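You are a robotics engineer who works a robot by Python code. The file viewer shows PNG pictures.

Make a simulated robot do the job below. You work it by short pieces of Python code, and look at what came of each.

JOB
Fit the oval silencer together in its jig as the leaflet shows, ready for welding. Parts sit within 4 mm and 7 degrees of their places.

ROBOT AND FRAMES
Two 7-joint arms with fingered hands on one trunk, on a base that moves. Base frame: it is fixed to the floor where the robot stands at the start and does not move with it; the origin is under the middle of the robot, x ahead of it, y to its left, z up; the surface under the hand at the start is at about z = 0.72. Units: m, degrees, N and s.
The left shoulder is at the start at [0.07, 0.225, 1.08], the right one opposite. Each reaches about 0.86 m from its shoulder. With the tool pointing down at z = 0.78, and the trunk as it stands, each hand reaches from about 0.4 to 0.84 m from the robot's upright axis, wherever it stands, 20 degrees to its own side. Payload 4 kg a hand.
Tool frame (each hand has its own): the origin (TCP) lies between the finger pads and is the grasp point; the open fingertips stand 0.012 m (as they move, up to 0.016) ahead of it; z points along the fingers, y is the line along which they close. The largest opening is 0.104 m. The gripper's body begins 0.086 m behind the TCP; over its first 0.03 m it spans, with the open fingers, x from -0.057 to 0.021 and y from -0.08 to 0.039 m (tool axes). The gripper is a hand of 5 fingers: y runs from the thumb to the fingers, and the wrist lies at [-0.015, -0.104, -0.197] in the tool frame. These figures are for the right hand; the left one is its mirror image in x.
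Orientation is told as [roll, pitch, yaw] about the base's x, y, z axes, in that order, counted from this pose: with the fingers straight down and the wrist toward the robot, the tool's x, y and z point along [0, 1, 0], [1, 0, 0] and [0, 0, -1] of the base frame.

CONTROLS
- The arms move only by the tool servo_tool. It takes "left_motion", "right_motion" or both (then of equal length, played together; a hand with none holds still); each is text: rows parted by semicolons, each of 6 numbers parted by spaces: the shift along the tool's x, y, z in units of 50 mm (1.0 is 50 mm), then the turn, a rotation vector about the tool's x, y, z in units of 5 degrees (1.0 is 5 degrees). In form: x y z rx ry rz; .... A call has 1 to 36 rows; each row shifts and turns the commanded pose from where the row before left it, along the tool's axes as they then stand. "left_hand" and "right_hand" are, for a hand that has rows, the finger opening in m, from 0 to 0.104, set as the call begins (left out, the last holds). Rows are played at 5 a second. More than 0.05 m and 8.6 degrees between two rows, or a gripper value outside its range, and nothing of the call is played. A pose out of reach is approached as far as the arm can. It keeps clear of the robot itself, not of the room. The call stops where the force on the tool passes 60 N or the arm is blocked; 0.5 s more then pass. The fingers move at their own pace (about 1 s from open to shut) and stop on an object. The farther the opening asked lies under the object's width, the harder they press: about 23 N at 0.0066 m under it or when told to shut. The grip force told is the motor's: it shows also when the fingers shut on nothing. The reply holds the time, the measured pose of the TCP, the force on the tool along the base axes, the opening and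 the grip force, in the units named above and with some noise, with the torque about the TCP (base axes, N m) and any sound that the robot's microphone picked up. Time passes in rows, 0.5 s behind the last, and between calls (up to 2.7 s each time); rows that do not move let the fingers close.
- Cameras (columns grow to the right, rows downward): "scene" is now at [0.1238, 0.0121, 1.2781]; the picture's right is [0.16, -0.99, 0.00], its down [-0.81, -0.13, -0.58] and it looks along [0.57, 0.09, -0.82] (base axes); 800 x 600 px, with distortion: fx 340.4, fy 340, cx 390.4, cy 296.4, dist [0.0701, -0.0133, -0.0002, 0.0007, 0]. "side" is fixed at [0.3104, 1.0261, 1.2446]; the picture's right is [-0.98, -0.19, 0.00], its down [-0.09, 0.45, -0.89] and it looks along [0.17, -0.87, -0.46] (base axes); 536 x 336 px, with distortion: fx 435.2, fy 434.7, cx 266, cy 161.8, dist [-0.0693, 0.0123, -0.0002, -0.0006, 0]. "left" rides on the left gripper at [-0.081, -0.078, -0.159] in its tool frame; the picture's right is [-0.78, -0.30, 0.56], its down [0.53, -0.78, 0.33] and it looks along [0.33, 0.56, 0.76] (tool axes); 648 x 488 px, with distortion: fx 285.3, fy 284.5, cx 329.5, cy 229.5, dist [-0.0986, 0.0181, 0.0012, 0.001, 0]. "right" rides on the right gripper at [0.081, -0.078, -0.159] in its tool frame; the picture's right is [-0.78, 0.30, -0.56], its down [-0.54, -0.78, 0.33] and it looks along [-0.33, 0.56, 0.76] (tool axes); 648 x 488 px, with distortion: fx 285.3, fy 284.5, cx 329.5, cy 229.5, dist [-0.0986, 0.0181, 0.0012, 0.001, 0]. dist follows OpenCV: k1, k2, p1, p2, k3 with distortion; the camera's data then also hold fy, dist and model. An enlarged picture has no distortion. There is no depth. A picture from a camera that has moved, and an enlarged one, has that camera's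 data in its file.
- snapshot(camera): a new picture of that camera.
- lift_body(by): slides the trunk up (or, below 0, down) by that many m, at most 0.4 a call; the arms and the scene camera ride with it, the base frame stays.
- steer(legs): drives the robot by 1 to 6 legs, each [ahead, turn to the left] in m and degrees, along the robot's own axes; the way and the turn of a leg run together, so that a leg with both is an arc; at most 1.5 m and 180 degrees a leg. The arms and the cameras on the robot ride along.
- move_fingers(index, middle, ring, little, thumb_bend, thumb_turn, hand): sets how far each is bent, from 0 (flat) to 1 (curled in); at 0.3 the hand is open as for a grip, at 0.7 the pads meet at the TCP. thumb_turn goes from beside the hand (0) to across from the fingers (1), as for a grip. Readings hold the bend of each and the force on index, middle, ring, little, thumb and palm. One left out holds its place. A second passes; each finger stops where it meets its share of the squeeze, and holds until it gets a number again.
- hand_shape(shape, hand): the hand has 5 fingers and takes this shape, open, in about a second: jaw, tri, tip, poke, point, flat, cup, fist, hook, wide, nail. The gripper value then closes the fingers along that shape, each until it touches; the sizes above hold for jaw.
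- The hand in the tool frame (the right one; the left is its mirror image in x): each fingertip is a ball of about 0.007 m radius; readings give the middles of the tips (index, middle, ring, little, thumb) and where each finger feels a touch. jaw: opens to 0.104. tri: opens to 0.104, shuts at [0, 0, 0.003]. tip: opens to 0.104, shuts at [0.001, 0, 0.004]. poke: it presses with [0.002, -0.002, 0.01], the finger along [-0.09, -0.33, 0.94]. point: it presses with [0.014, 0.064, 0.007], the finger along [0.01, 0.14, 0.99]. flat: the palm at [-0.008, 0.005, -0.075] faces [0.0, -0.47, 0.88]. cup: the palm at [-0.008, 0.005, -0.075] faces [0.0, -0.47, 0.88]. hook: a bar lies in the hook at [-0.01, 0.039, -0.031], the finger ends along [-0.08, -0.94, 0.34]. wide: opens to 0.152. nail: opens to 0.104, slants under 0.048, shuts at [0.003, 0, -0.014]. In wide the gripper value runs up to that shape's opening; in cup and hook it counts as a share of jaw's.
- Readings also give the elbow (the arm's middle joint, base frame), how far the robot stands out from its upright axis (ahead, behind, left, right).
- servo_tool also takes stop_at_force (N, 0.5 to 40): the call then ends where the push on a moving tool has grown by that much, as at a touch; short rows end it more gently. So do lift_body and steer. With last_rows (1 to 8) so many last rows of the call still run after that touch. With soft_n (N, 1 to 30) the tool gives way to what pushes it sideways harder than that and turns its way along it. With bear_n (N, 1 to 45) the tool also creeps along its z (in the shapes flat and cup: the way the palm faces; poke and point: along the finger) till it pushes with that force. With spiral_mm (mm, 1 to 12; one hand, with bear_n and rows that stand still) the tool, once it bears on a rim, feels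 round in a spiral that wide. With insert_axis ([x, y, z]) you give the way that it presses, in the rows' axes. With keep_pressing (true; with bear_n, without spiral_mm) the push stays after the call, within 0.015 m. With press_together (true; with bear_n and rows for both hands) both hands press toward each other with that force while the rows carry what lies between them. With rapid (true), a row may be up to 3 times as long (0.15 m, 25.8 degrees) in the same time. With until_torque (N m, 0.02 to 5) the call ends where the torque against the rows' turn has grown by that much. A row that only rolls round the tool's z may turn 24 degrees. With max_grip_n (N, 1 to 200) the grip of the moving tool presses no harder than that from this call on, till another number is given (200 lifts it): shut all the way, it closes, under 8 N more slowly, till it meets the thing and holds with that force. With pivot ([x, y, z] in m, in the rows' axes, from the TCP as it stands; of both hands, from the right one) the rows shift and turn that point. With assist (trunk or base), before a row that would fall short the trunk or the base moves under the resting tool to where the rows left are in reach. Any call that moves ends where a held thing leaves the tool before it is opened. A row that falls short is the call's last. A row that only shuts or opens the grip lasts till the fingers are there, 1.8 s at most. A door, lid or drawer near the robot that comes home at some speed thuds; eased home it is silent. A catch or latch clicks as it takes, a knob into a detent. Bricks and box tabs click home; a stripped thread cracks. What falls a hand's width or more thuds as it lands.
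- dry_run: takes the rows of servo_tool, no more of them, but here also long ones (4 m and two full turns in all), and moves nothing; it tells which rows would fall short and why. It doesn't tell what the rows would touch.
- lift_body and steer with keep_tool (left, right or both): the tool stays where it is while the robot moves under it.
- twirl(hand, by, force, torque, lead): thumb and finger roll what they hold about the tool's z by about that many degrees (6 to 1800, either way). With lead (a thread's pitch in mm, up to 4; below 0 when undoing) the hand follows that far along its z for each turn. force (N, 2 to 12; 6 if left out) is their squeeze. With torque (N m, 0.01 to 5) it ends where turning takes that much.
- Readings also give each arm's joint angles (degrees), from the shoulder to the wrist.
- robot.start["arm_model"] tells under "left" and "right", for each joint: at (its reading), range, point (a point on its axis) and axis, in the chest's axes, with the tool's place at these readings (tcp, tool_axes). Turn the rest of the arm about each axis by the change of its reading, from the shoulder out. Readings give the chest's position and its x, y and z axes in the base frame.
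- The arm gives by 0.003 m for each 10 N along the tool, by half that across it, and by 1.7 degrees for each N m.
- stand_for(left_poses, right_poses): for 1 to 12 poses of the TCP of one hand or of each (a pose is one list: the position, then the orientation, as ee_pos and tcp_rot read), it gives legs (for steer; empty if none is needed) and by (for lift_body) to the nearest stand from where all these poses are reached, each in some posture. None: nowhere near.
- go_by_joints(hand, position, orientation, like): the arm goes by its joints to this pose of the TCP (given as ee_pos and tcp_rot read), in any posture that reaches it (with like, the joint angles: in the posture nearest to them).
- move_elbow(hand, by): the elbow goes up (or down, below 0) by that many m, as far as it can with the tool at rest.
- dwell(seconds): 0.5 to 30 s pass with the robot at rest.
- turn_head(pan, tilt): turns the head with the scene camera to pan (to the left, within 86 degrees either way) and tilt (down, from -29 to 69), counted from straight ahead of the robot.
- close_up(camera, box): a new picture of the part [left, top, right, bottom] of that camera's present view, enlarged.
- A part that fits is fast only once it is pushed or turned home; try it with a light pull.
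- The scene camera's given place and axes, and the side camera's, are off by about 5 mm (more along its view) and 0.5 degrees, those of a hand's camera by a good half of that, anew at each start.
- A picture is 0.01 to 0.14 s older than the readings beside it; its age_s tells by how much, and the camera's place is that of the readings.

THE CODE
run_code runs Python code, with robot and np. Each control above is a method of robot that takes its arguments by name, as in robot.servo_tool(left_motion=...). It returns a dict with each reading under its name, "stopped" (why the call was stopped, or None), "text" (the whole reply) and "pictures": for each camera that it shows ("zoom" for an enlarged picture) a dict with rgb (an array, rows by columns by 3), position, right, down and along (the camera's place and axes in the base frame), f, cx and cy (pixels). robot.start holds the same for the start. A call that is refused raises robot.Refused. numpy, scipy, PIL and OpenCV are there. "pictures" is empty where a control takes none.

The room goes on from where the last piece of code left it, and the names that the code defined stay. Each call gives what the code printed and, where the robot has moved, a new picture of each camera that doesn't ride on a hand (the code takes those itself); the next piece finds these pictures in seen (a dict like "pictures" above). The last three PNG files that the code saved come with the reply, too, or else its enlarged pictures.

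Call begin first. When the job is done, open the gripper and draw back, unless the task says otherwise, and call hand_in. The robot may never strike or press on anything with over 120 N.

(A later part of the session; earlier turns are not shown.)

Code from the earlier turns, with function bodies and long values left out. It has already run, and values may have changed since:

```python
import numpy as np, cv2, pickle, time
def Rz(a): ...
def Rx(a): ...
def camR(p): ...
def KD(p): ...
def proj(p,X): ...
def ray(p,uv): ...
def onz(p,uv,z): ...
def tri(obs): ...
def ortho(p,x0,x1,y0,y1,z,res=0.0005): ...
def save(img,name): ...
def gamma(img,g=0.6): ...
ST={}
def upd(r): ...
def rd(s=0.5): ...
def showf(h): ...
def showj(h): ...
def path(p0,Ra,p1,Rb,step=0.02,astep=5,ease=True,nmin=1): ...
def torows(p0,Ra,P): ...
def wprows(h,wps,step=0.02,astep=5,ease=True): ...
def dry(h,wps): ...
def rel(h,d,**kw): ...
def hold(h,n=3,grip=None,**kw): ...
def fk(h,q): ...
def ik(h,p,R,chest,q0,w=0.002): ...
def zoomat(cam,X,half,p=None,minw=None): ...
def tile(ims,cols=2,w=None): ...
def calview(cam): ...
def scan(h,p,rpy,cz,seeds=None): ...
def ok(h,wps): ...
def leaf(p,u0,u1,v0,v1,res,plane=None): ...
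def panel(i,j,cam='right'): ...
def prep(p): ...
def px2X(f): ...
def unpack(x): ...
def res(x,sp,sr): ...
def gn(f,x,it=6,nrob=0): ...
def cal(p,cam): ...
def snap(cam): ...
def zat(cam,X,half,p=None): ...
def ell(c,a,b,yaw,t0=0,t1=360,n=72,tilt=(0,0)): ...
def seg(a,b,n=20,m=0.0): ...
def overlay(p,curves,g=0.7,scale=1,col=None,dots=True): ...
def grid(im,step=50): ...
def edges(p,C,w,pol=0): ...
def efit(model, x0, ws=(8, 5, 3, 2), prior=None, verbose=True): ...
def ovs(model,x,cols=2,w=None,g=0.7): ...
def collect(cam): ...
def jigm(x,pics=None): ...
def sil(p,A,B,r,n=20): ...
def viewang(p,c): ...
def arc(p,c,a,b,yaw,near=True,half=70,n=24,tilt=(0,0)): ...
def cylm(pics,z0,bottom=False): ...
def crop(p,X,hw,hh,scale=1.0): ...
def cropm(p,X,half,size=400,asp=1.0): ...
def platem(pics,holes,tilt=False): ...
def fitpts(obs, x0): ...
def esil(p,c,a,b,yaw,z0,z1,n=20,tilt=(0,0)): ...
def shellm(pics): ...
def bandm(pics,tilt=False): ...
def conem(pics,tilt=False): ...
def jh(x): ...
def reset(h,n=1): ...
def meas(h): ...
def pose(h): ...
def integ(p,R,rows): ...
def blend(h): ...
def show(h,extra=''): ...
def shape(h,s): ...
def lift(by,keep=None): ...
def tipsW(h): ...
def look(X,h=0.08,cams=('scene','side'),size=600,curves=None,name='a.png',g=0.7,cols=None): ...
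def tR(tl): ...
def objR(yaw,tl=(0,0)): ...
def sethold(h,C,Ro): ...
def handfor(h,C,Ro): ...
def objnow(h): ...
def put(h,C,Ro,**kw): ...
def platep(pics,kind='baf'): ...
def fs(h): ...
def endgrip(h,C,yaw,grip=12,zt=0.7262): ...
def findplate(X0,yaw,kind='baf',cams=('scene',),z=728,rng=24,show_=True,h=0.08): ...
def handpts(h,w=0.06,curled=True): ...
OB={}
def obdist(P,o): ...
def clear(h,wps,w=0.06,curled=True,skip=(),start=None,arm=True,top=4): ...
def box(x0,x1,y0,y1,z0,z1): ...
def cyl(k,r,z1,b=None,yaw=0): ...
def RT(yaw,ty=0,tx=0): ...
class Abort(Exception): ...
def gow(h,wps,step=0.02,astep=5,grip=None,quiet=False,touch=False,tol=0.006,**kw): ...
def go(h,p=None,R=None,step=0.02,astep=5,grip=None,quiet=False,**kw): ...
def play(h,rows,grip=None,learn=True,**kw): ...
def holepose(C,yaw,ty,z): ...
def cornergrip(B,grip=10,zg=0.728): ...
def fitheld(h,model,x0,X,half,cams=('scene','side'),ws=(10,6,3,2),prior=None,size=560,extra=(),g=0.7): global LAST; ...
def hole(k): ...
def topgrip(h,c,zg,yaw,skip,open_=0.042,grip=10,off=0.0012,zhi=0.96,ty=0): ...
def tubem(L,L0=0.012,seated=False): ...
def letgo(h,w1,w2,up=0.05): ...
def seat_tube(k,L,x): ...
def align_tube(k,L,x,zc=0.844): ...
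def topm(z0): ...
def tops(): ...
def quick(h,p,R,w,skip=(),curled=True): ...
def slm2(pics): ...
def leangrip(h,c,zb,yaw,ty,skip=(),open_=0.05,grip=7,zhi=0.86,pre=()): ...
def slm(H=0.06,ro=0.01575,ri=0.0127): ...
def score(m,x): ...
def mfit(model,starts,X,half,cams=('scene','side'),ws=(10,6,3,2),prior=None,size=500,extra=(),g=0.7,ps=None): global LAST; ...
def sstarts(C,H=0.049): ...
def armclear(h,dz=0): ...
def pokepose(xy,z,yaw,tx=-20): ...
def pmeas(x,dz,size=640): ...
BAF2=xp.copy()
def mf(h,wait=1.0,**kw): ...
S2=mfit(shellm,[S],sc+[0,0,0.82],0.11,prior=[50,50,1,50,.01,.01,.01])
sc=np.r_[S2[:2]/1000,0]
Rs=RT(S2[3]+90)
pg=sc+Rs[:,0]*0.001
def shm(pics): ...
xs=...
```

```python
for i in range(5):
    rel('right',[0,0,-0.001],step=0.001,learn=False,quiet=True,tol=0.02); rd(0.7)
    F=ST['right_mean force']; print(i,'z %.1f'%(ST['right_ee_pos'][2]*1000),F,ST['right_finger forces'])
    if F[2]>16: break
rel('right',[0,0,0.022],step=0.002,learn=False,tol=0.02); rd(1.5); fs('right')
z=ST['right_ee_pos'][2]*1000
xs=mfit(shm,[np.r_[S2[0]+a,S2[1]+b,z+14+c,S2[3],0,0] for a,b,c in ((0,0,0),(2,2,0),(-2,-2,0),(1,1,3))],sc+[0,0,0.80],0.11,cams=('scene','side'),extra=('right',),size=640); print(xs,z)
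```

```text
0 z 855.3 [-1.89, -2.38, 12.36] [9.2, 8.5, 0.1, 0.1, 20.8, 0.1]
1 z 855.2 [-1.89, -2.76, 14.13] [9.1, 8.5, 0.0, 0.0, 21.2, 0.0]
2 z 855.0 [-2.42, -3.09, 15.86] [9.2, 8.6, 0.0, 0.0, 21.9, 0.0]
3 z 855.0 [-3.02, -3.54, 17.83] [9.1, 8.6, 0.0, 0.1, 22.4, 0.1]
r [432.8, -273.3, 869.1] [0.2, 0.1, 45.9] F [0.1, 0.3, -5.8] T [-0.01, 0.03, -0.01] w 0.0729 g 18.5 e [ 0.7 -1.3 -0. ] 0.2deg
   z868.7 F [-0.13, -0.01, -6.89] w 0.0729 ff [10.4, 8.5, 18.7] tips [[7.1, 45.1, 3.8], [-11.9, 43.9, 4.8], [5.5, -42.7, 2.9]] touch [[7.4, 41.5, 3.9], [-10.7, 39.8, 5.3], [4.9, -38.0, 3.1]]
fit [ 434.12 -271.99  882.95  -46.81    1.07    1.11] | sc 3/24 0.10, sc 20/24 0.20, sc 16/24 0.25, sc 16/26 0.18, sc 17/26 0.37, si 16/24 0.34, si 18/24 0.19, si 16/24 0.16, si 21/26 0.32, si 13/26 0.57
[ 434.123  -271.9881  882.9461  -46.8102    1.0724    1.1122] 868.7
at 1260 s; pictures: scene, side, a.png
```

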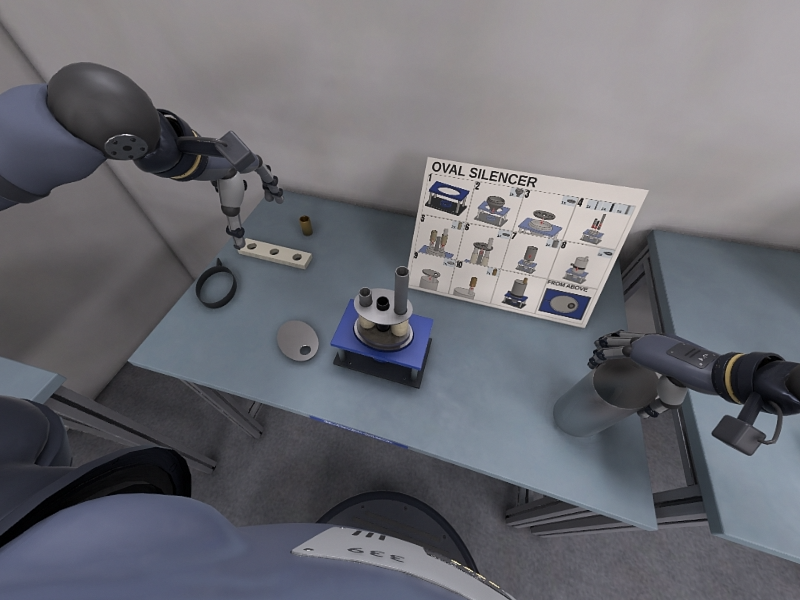

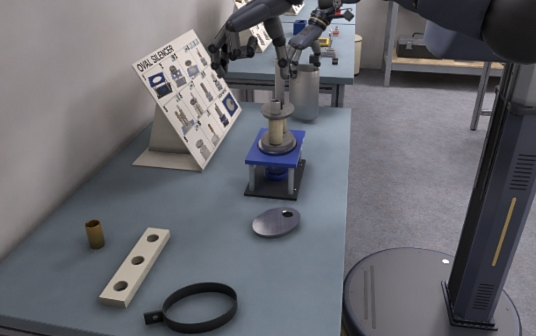

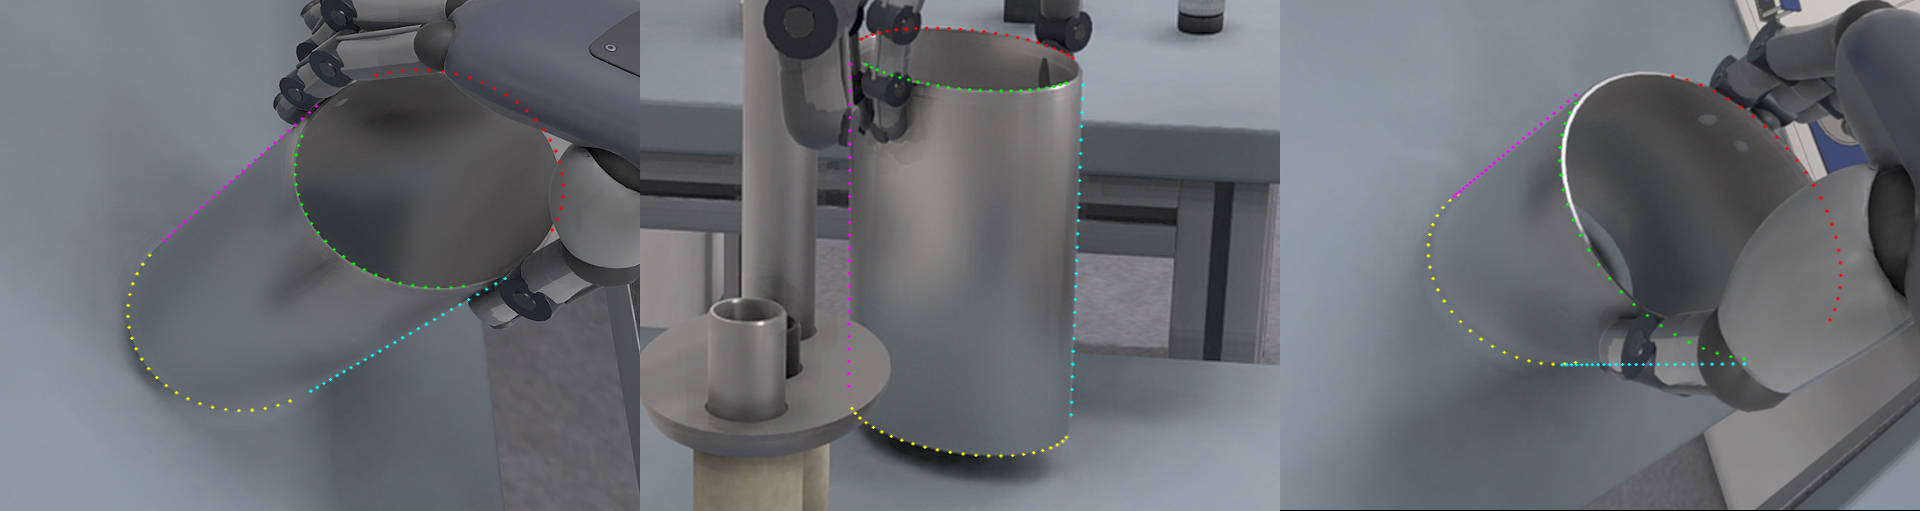

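```python
sethold('right',xs[:3]/1000,objR(xs[3],xs[4:6])); OB.pop('shell')
WL=[(np.array([0.38,0.50,0.98]),RT(10)),(np.array([0.30,0.58,0.83]),RT(20))]
print(ok('left',WL),clear('left',WL,w=0.09)); gow('left',WL); showj('left')
CJ=np.array([0.4513,0.1269,0])
W=[handfor('right',np.array([0.434,-0.26,0.97]),objR(-50)),handfor('right',np.array([0.45,-0.10,1.17]),objR(-80)),handfor('right',CJ+[0,0,1.17],objR(-89.2)),handfor('right',CJ+[0,0,1.06],objR(-89.2)),handfor('right',CJ+[0,0,0.966],objR(-89.2))]
print(ok('right',W))
gow('right',W[:2],step=0.012,astep=2.5); rd(); fs('right'); showj('right')
C,Ro=objnow('right')
xs=mfit(shm,[np.r_[C*1000+[a,b,0],-80,0,0] for a,b in ((0,0),(2,2),(-2,-2))],C-[0,0,0.075],0.11,cams=('scene','side'),extra=('right',),size=640); print(xs,C)
```

```text
in hand [ -1.4   1.5 -13.8]
clear: table 115mm(hand@27/28), band 125mm(hand@27/28), tab 139mm(hand@27/28), benchL 146mm(hand@27/28)
True 0.115
l [299.0, 580.1, 829.1] [0.0, 0.0, 20.1] F [0.1, 0.2, -0.4] T [0.02, -0.02, -0.02] w 0.0901 g 0.0 e [-1.   0.1 -0.9] 0.1deg
left q [62.7, 111.8, -107.8, 110.8, 35.4, -16.0, 63.3] elbow [-0.0265, 0.5392, 1.2473] chest [0.0005, -0.0016, 1.2013]
True
r [449.0, -99.6, 1156.8] [-1.2, 0.2, 12.8] F [-0.5, 0.5, -7.2] T [-0.04, -0.03, 0.04] w 0.0728 g 18.7 e [ 0.7 -0.3  0.7] 0.4deg
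   z1156.7 F [-0.55, -0.02, -6.71] w 0.0728 ff [10.2, 8.6, 18.7] tips [[7.1, 45.1, 3.8], [-11.9, 43.9, 4.8], [5.5, -42.7, 2.9]] touch [[7.2, 41.4, 4.3], [-10.9, 39.0, 4.4], [4.2, -38.4, 2.0]]
right q [93.9, 39.1, -63.6, 125.6, 73.2, -101.1, 67.3] elbow [0.3408, -0.4174, 1.2396] chest [-0.0002, -0.0012, 1.2081]
fit [ 450.22  -99.89 1168.73  -79.49    1.16    0.26] | sc 6/24 1.00, sc 9/24 0.34, sc 19/24 0.14, sc 24/26 0.07, sc 24/26 0.06, si 0/24 -1.00, si 0/24 -1.00, si 19/24 0.22, si 6/26 0.94, si 12/26 0.37
[ 450.2231  -99.8935 1168.7348  -79.4876    1.16      0.2575] [ 0.4501 -0.1     1.1701]
at 1273 s; pictures: scene, side, a.png
```

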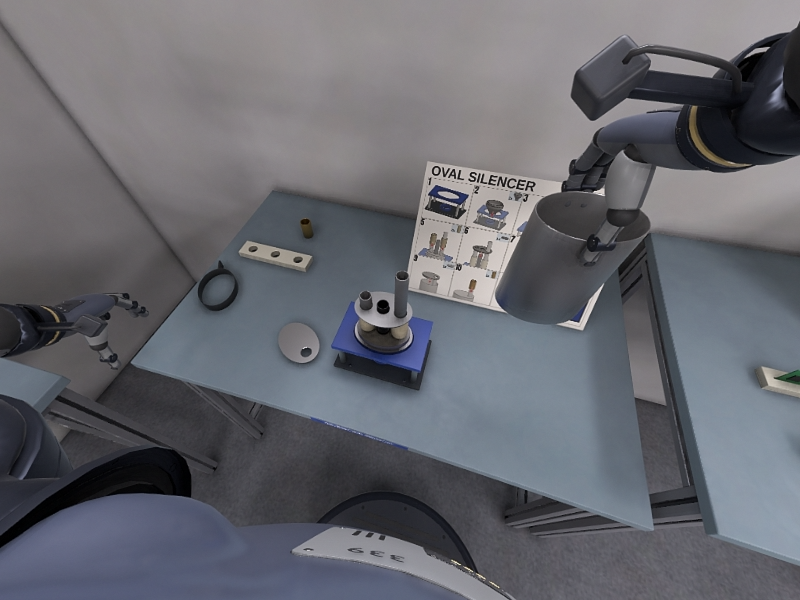

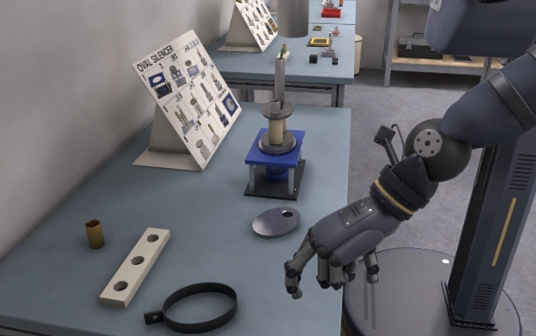

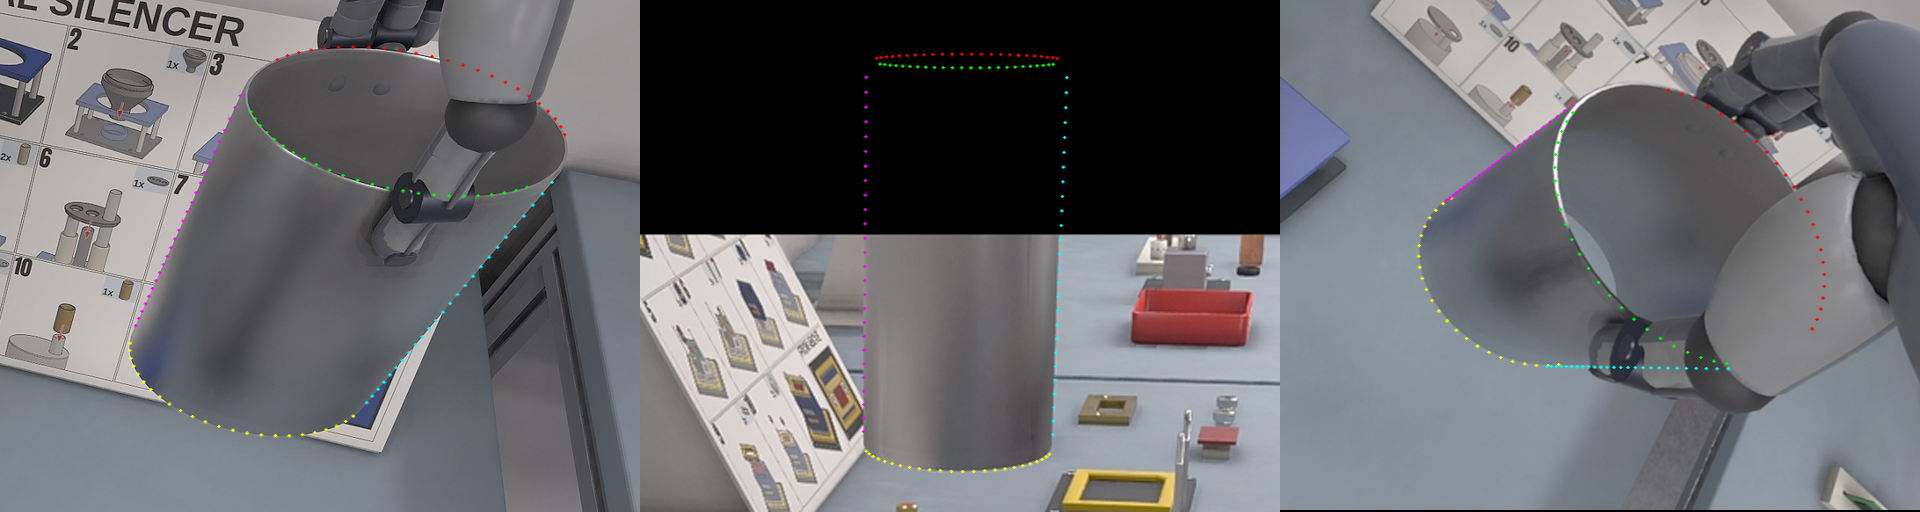

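```python
def smeas(x0,size=640,cams=('scene','side'),extra=('right',)):
    x0=np.array(x0,float)
    x=mfit(shm,[x0+[a,b,0,0,0,0] for a,b in ((0,0),(1.5,1.5),(-1.5,-1.5))],x0[:3]/1000-[0,0,0.085],0.11,cams=cams,extra=extra,size=size)
    u=tR(x[4:6])[:,2]; print('top',np.round(x,2),'bottom',np.round(x[:3]-150*u,2)); return x
sethold('right',xs[:3]/1000,objR(xs[3],xs[4:6]))
Rw=objR(-89.0,(0.6,0))
put('right',CJ+[0,-0.001,1.172],Rw,step=0.012,astep=2.5); showj('right')
C,Ro=objnow('right'); xs=smeas(np.r_[C*1000,-89,1,0])
```

```text
in hand [ -1.3   1.7 -12.5]
r [449.7, 128.5, 1159.3] [-2.0, -0.2, 3.2] F [-0.1, 0.0, -6.7] T [0.0, 0.01, 0.0] w 0.0728 g 18.8 e [ 0.1  1.9 -0.2] 0.2deg
right q [111.7, -1.7, -83.8, 95.7, 75.0, -97.7, 91.7] elbow [0.3743, -0.1958, 1.3297] chest [0.0016, -0.0006, 1.2081]
fit [ 450.72  125.13 1171.64  -89.54    1.06   -0.36] | sc 12/24 0.76, sc 15/24 0.19, sc 24/24 0.11, sc 18/26 0.51, sc 17/26 0.18, si 0/24 -1.00, si 0/24 -1.00, si 13/24 0.38, si 16/26 0.33, si 12/26 0.07
top [ 450.72  125.13 1171.64  -89.54    1.06   -0.36] bottom [ 451.66  127.92 1021.67]
at 1278 s; pictures: scene, side, a.png
```

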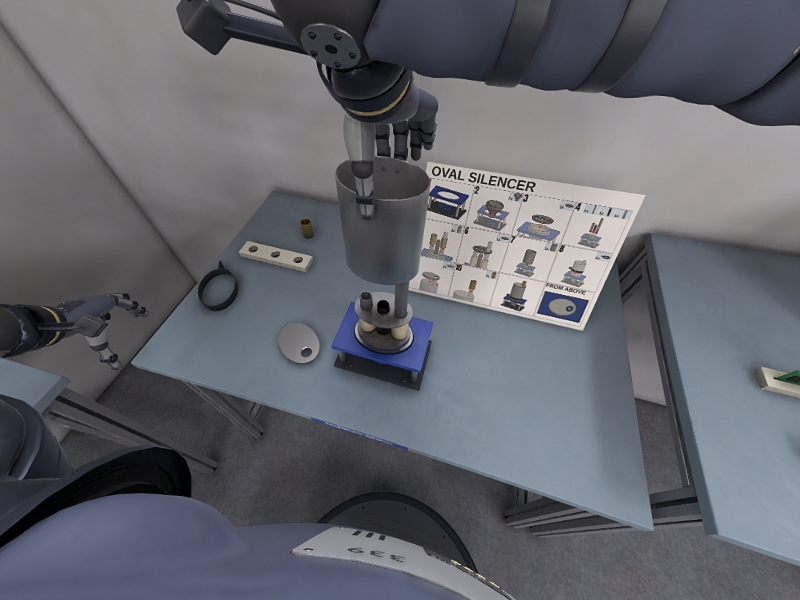

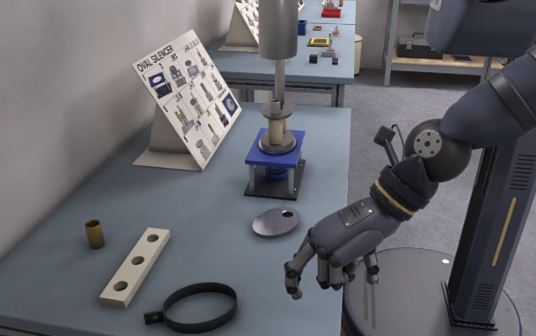

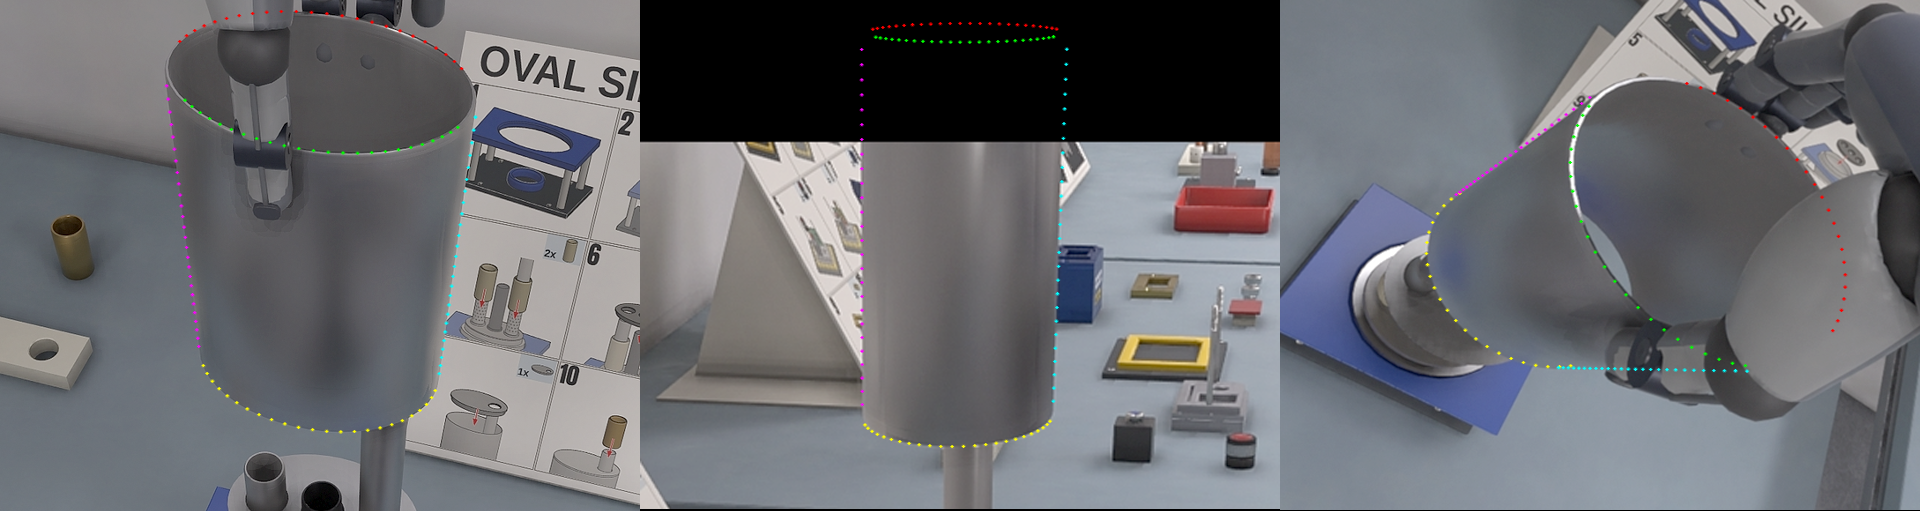

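```python
p,R=pose('right')
W=[(p+[0,0,-0.11],R),(p+[0,0,-0.206],R)]; print(ok('right',W))
rel('right',[0,-0.0007,-0.11],step=0.005,stop_at_force=3); rd(); fs('right'); showj('right')
xs=smeas(xs+[0,-0.7,-110,0,0,0])
ps=LAST
def b2m(pics):
    def m(x):
        return [(p,arc(p,x[:3]/1000,0.0533,0.0374,x[3],True,85)) for p in pics]
    return m
xb2_=efit(b2m(ps[:2]),BAF2[:4],ws=(4,2),prior=[50,50,50,1]); print(xb2_)
```

```text
True
r [449.6, 125.2, 1049.2] [-2.1, -0.2, 3.2] F [0.1, -0.2, -6.9] T [-0.03, 0.01, -0.03] w 0.0728 g 18.7 e [-0.  -0.9 -0.2] 0.2deg
   z1049.2 F [0.04, 0.12, -6.71] w 0.0728 ff [10.1, 8.5, 18.6] tips [[7.1, 45.1, 3.8], [-11.9, 43.9, 4.8], [5.5, -42.7, 2.9]] touch [[6.6, 40.5, 4.0], [-11.5, 40.3, 5.2], [5.3, -37.9, 3.2]]
right q [102.6, -1.9, -94.0, 101.6, 65.2, -91.9, 100.2] elbow [0.3946, -0.1941, 1.2791] chest [0.0018, -0.0004, 1.2088]
fit [ 450.63  124.11 1061.57  -89.86    0.83   -0.08] | sc 11/24 0.40, sc 7/24 0.63, sc 20/24 0.23, sc 21/26 0.29, sc 23/26 0.09, si 21/24 0.22, si 21/24 0.21, si 14/24 0.27, si 14/26 0.53, si 13/26 0.34
top [ 450.63  124.11 1061.57  -89.86    0.83   -0.08] bottom [450.85 126.3  911.58]
fit [450.96 126.73 899.24  91.19] | sc 12/24 0.17, si 13/24 0.22
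[450.9553 126.727  899.2426  91.1866]
at 1284 s; pictures: scene, side, a.png
```

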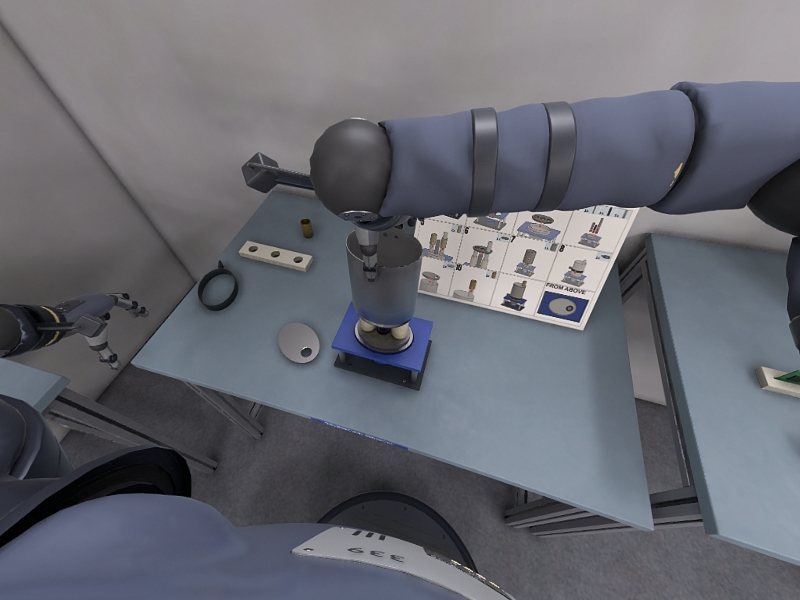

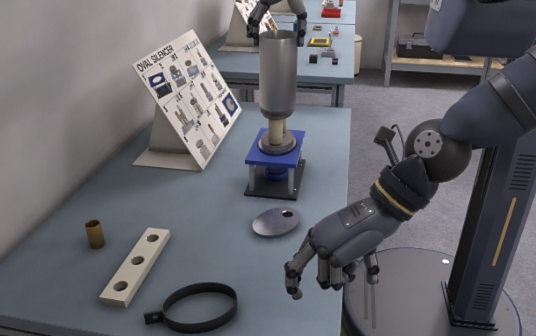

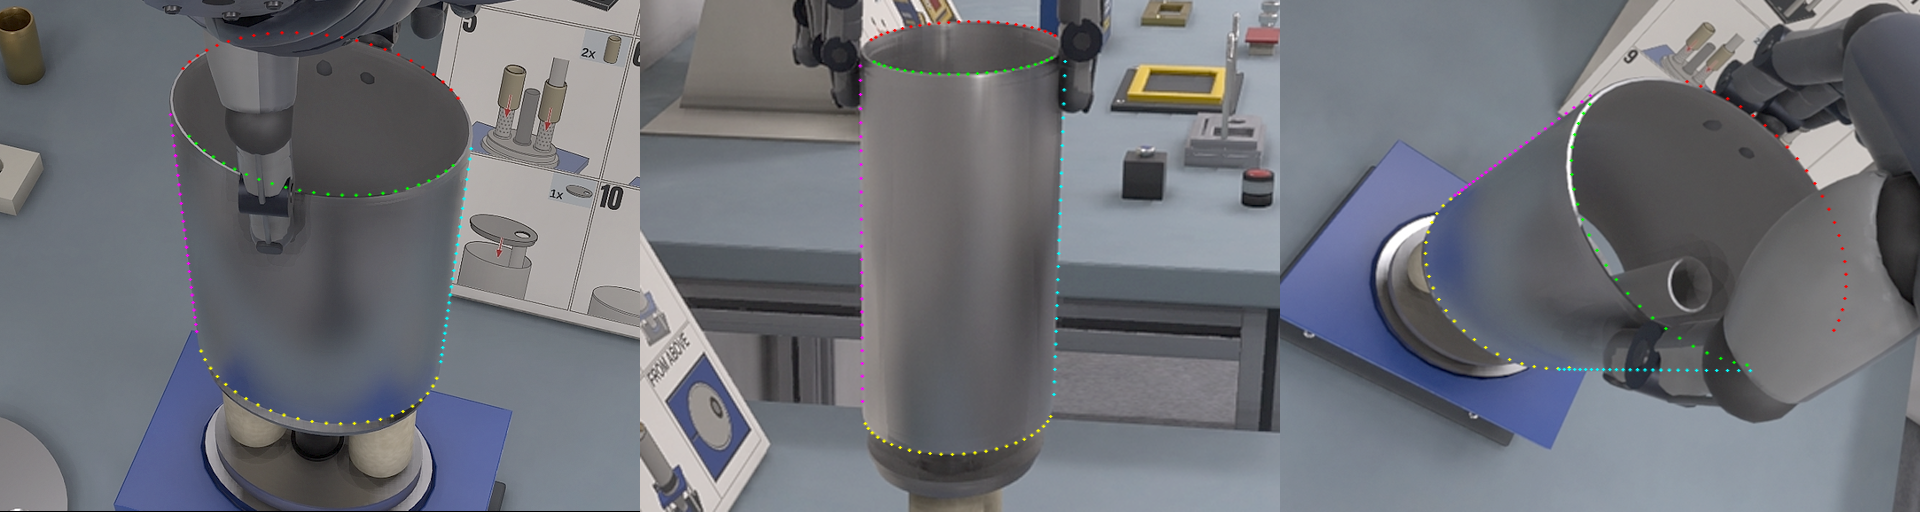

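```python
p,R=pose('right')
go('right',p+[0.00015,0.0005,-0.006],Rz(0.8)@R,step=0.002,learn=False)
xs=smeas(xs+[0.15,0.5,-6,0.8,0,0])
z0=ST['right_ee_pos'][2]
r=rel('right',[0,0,-0.018],step=0.001,learn=False,stop_at_force=2.5,touch=True); rd(); fs('right'); show('right')
xs=smeas(xs+[0,0,(ST['right_ee_pos'][2]-z0)*1000,0,0,0])
```

```text
r [450.2, 125.9, 1041.5] [-2.1, 0.0, 4.2] F [-0.1, -1.0, -7.4] T [-0.02, 0.03, -0.01] w 0.0728 g 19.3 e [ 0.4 -0.6 -1.9] 0.2deg
fit [ 451.13  124.46 1055.25  -88.7     0.71   -0.02] | sc 12/24 0.45, sc 12/24 0.46, sc 18/24 0.31, sc 20/26 0.24, sc 24/26 0.10, si 22/24 0.22, si 21/24 0.09, si 20/24 0.19, si 15/26 0.54, si 17/26 0.35
top [ 451.13  124.46 1055.25  -88.7     0.71   -0.02] bottom [451.17 126.31 905.26]
r [450.0, 125.3, 1025.0] [-2.2, 0.0, 4.2] F [-0.7, 0.4, -6.8] T [0.0, 0.01, 0.01] w 0.0728 g 19.0 e [ 0.2 -1.2 -0.4] 0.2deg
   z1025.0 F [-0.18, -0.28, -6.98] w 0.0728 ff [10.1, 8.6, 18.7] tips [[7.1, 45.1, 3.8], [-11.9, 43.9, 4.8], [5.5, -42.7, 2.9]] touch [[6.7, 40.8, 3.8], [-11.0, 40.0, 5.4], [5.2, -38.1, 3.7]]
r [449.9, 125.4, 1025.0] [-2.2, -0.1, 4.2] F [0.7, -0.2, -7.4] T [0.02, -0.01, -0.05] w 0.0728 g 18.5 
fit [ 451.06  123.59 1036.78  -88.87    1.23   -0.06] | sc 7/24 0.42, sc 13/24 0.40, sc 24/24 0.29, sc 20/26 0.28, sc 22/26 0.12, si 19/24 0.16, si 22/24 0.11, si 18/24 0.46, si 8/26 0.66, si 19/26 0.25
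top [ 451.06  123.59 1036.78  -88.87    1.23   -0.06] bottom [451.23 126.81 886.82]
at 1291 s; pictures: scene, side, a.png
```

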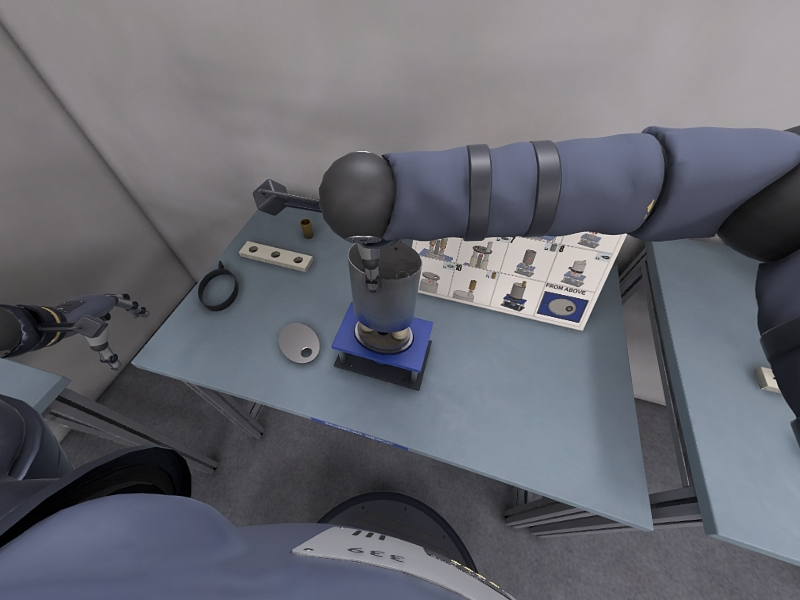

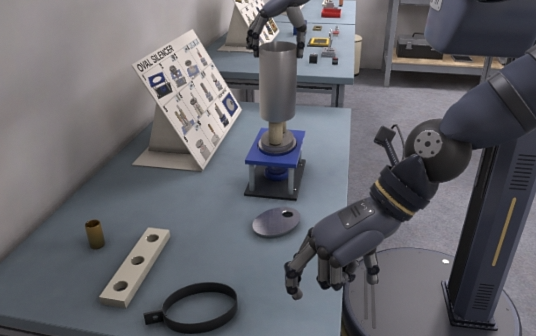

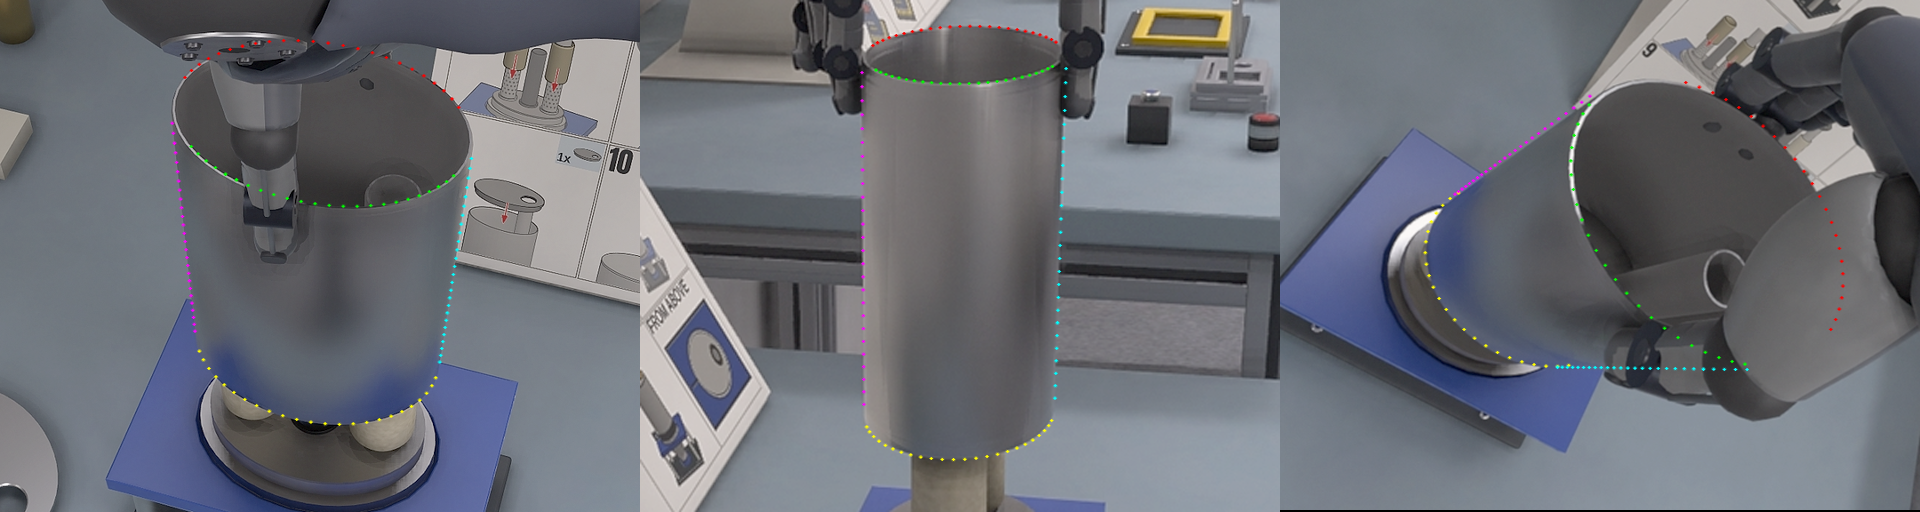

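```python
p,R=pose('right'); z0=ST['right_ee_pos'][2]
r=go('right',p+[0.0001,0.0026,-0.051],Rx(-1.0)@R,step=0.0025,learn=False,stop_at_force=3,touch=True); rd(); fs('right'); show('right')
xs=smeas(xs+[0,2.6,(ST['right_ee_pos'][2]-z0)*1000,0,-0.9,0])
```

```text
r [449.4, 127.2, 974.0] [-3.3, -0.1, 4.2] F [1.0, 0.9, -6.4] T [-0.02, -0.03, 0.02] w 0.0728 g 19.0 e [-0.5 -1.9 -0.4] 0.3deg
   z974.1 F [0.13, 0.18, -6.9] w 0.0728 ff [10.1, 8.6, 18.8] tips [[7.1, 45.1, 3.8], [-11.9, 43.9, 4.8], [5.5, -42.7, 2.9]] touch [[7.1, 40.6, 3.4], [-11.4, 40.2, 5.0], [4.8, -37.7, 3.5]]
r [449.4, 127.3, 974.1] [-3.3, -0.1, 4.2] F [0.2, 0.7, -7.0] T [0.02, 0.0, -0.01] w 0.0728 g 18.6 
fit [450.74 126.1  986.81 -88.9    0.25  -0.13] | sc 0/24 -1.00, sc 12/24 0.28, sc 20/24 0.33, sc 21/26 0.19, sc 23/26 0.13, si 11/24 0.31, si 19/24 0.16, si 16/24 0.37, si 9/26 0.64, si 16/26 0.36
top [450.74 126.1  986.81 -88.9    0.25  -0.13] bottom [451.07 126.77 836.81]
at 1296 s; pictures: scene, side, a.png
```

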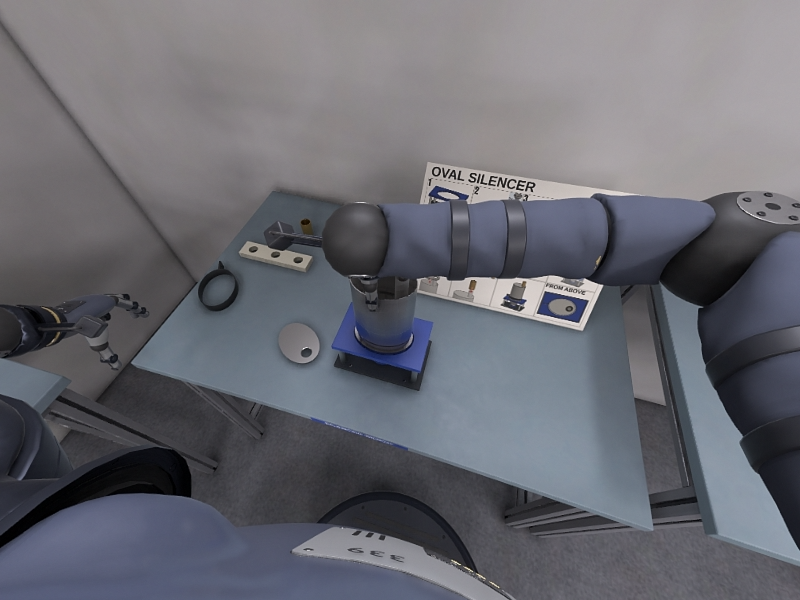

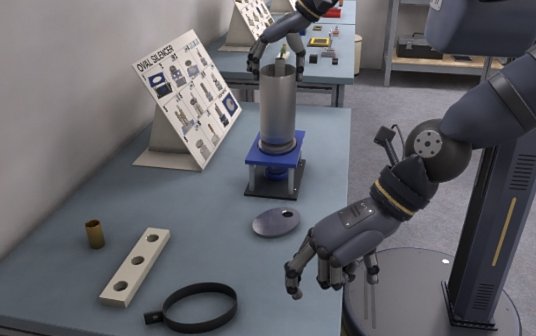

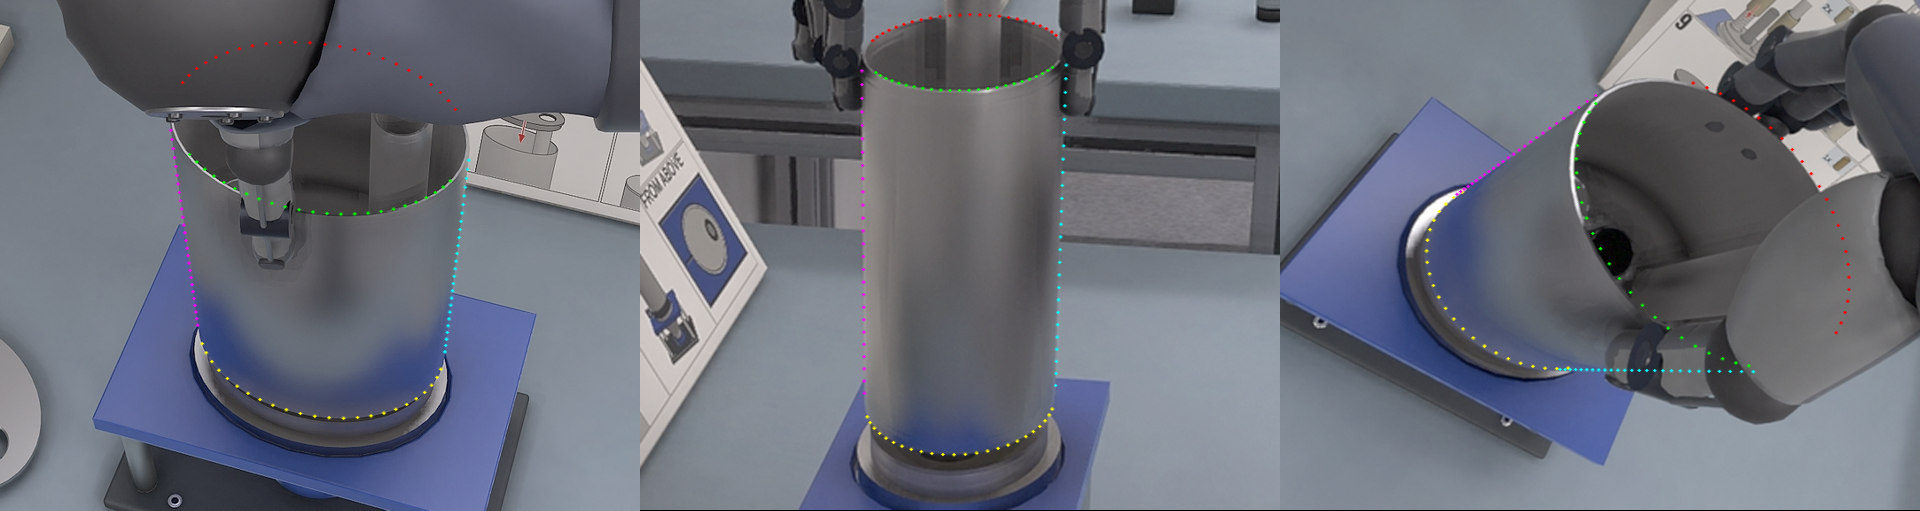

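```python
p,R=pose('right'); z0=ST['right_ee_pos'][2]
r=go('right',p+[0.0001,0.0003,-0.025],Rz(-0.3)@R,step=0.001,learn=False,stop_at_force=4,touch=True); rd(); fs('right'); show('right'); print(ST['right_finger forces'])
xs=smeas(xs+[0,0,(ST['right_ee_pos'][2]-z0)*1000,0,0,0])
```

```text
STOPPED stopped in row 25 (right hand): the force on the tool changed by as much as was asked; the
r [448.4, 127.8, 955.5] [-3.3, -0.1, 4.2] F [-0.5, 0.5, -5.2] T [0.01, 0.01, -0.01] w 0.0728 g 19.1 e [-1.6 -1.6  6.1] 0.5deg
   z955.6 F [-0.03, 0.23, -5.43] w 0.0728 ff [10.2, 8.8, 19.0] tips [[7.1, 45.1, 3.8], [-11.9, 43.9, 4.8], [5.7, -43.1, 3.3]] touch [[6.3, 41.3, 4.5], [-11.1, 39.9, 4.0], [5.2, -38.0, 3.0]]
r [448.4, 127.8, 955.6] [-3.3, -0.1, 4.2] F [0.6, -0.2, -5.6] T [0.0, 0.02, 0.0] w 0.0728 g 18.7 
[10.2, 8.8, 0.0, 0.0, 19.0, 0.1]
fit [450.85 127.4  966.59 -89.03   0.08  -0.09] | sc 0/24 -1.00, sc 15/24 0.41, sc 18/24 0.45, sc 21/26 0.14, sc 22/26 0.08, si 16/24 0.39, si 19/24 0.32, si 8/24 0.53, si 14/26 0.48, si 22/26 0.24
top [450.85 127.4  966.59 -89.03   0.08  -0.09] bottom [451.1  127.61 816.59]
at 1302 s; pictures: scene, side, a.png
```

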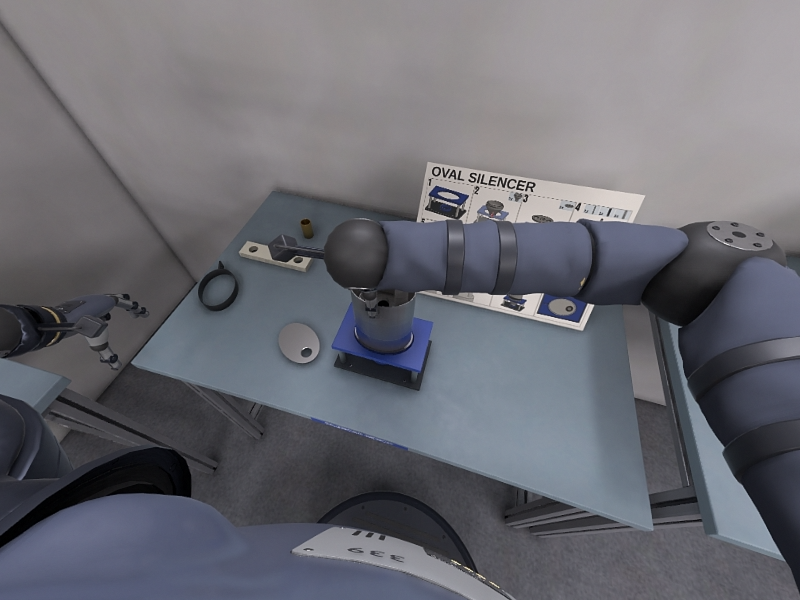

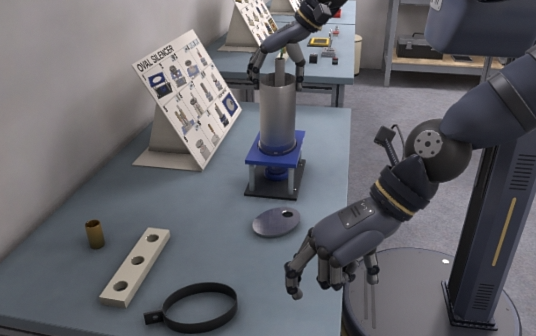

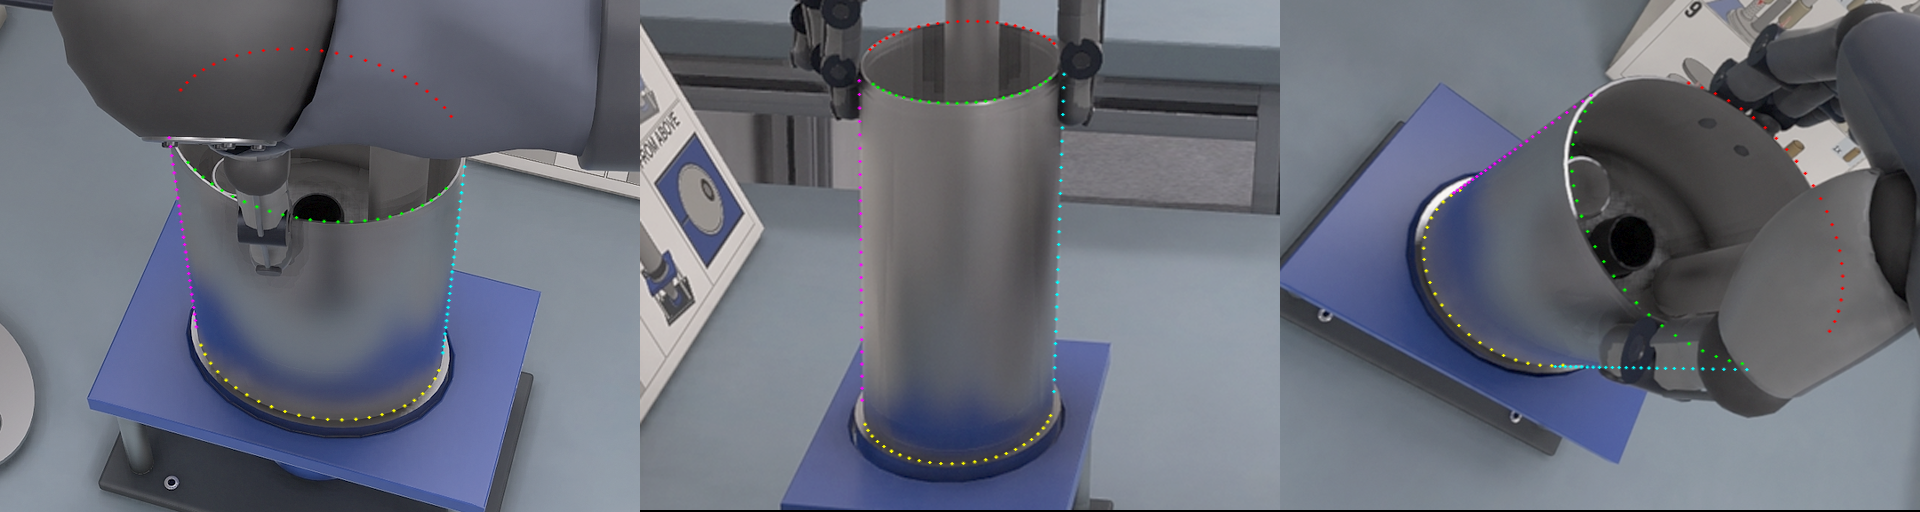

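```python
for i in range(6):
    rel('right',[0,0,-0.001],step=0.001,learn=False,quiet=True,tol=0.02); rd(0.5)
    F=ST['right_mean force']; print(i,'z %.1f'%(ST['right_ee_pos'][2]*1000),F)
    if F[2]>-0.7: break
r=robot.move_fingers(hand='right',index=0.34,middle=0.34,thumb_bend=0.34); print(r['right_bend'],r['right_finger forces'],r['right_ft_force'],[l for l in r['text'].split('\n') if 'sound' in l or 'heard' in l])
rd(1.5); print(ST['right_bend'],ST['right_finger forces'],ST['right_mean force'],np.round(np.array(ST['right_fingertips'])*1000,1).tolist())
assert max(ST['right_finger forces'])<0.5
rel('right',[0,0,0.03],step=0.004,stop_at_force=3); rel('right',[0,0,0.06],step=0.01,stop_at_force=4)
go('right',np.array([0.47,-0.20,1.08]),RT(25),step=0.015); showj('right')
xs=smeas(xs,extra=()); SH=xs.copy()
OB['shell']=('cyl',xs[0]/1000,xs[1]/1000,0.056,0.04,90,0.81,0.967)
```

```text
0 z 953.7 [0.84, 0.32, -2.97]
1 z 953.7 [1.08, 0.11, -2.87]
2 z 953.5 [1.84, 0.32, -0.29]
[0.34, 0.34, 0.25, 0.26, 0.35, 0.97] [0.1, 0.0, 0.0, 0.0, 0.0, 0.1] [0.6, -0.8, 0.0] []
[0.34, 0.34, 0.25, 0.26, 0.35, 0.98] [0.0, 0.0, 0.1, 0.0, 0.1, 0.1] [0.05, 0.03, -0.06] [[6.3, 53.6, 3.5], [-11.4, 53.5, 4.5], [-29.0, 65.7, -2.5], [-44.2, 60.2, -21.2], [-1.3, -55.2, 3.0]]
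r [451.4, 127.8, 980.9] [-3.2, -0.1, 3.5] F [0.5, 0.2, 0.3] T [-0.01, -0.02, 0.01] w 0.0935 g 0.1 e [ 1.5 -1.6 -1.6] 0.3deg
r [449.9, 129.4, 1042.4] [-3.2, -0.1, 3.5] F [-0.7, -0.1, 0.2] T [-0.01, 0.0, 0.03] w 0.0935 g 0.0 e [-0.4  0.4  0.3] 0.3deg
r [470.1, -201.3, 1078.4] [-0.2, -0.1, 25.0] F [0.3, -1.1, 0.1] T [0.0, -0.03, 0.0] w 0.0935 g 0.1 e [ 0.1 -1.3 -1.6] 0.2deg
right q [93.5, 65.9, -79.5, 127.2, 76.6, -70.7, 39.1] elbow [0.2232, -0.5148, 1.2179] chest [0.0002, 0.0008, 1.2053]
fit [451.11 127.03 966.55 -89.38   0.05  -0.02] | sc 10/24 0.16, sc 20/24 0.19, sc 20/24 0.28, sc 23/26 0.16, sc 18/26 0.13, si 10/24 0.28, si 24/24 0.32, si 7/24 0.19, si 15/26 0.52, si 19/26 0.43
top [451.11 127.03 966.55 -89.38   0.05  -0.02] bottom [451.17 127.17 816.55]
at 1319 s; pictures: scene, side, a.png
```

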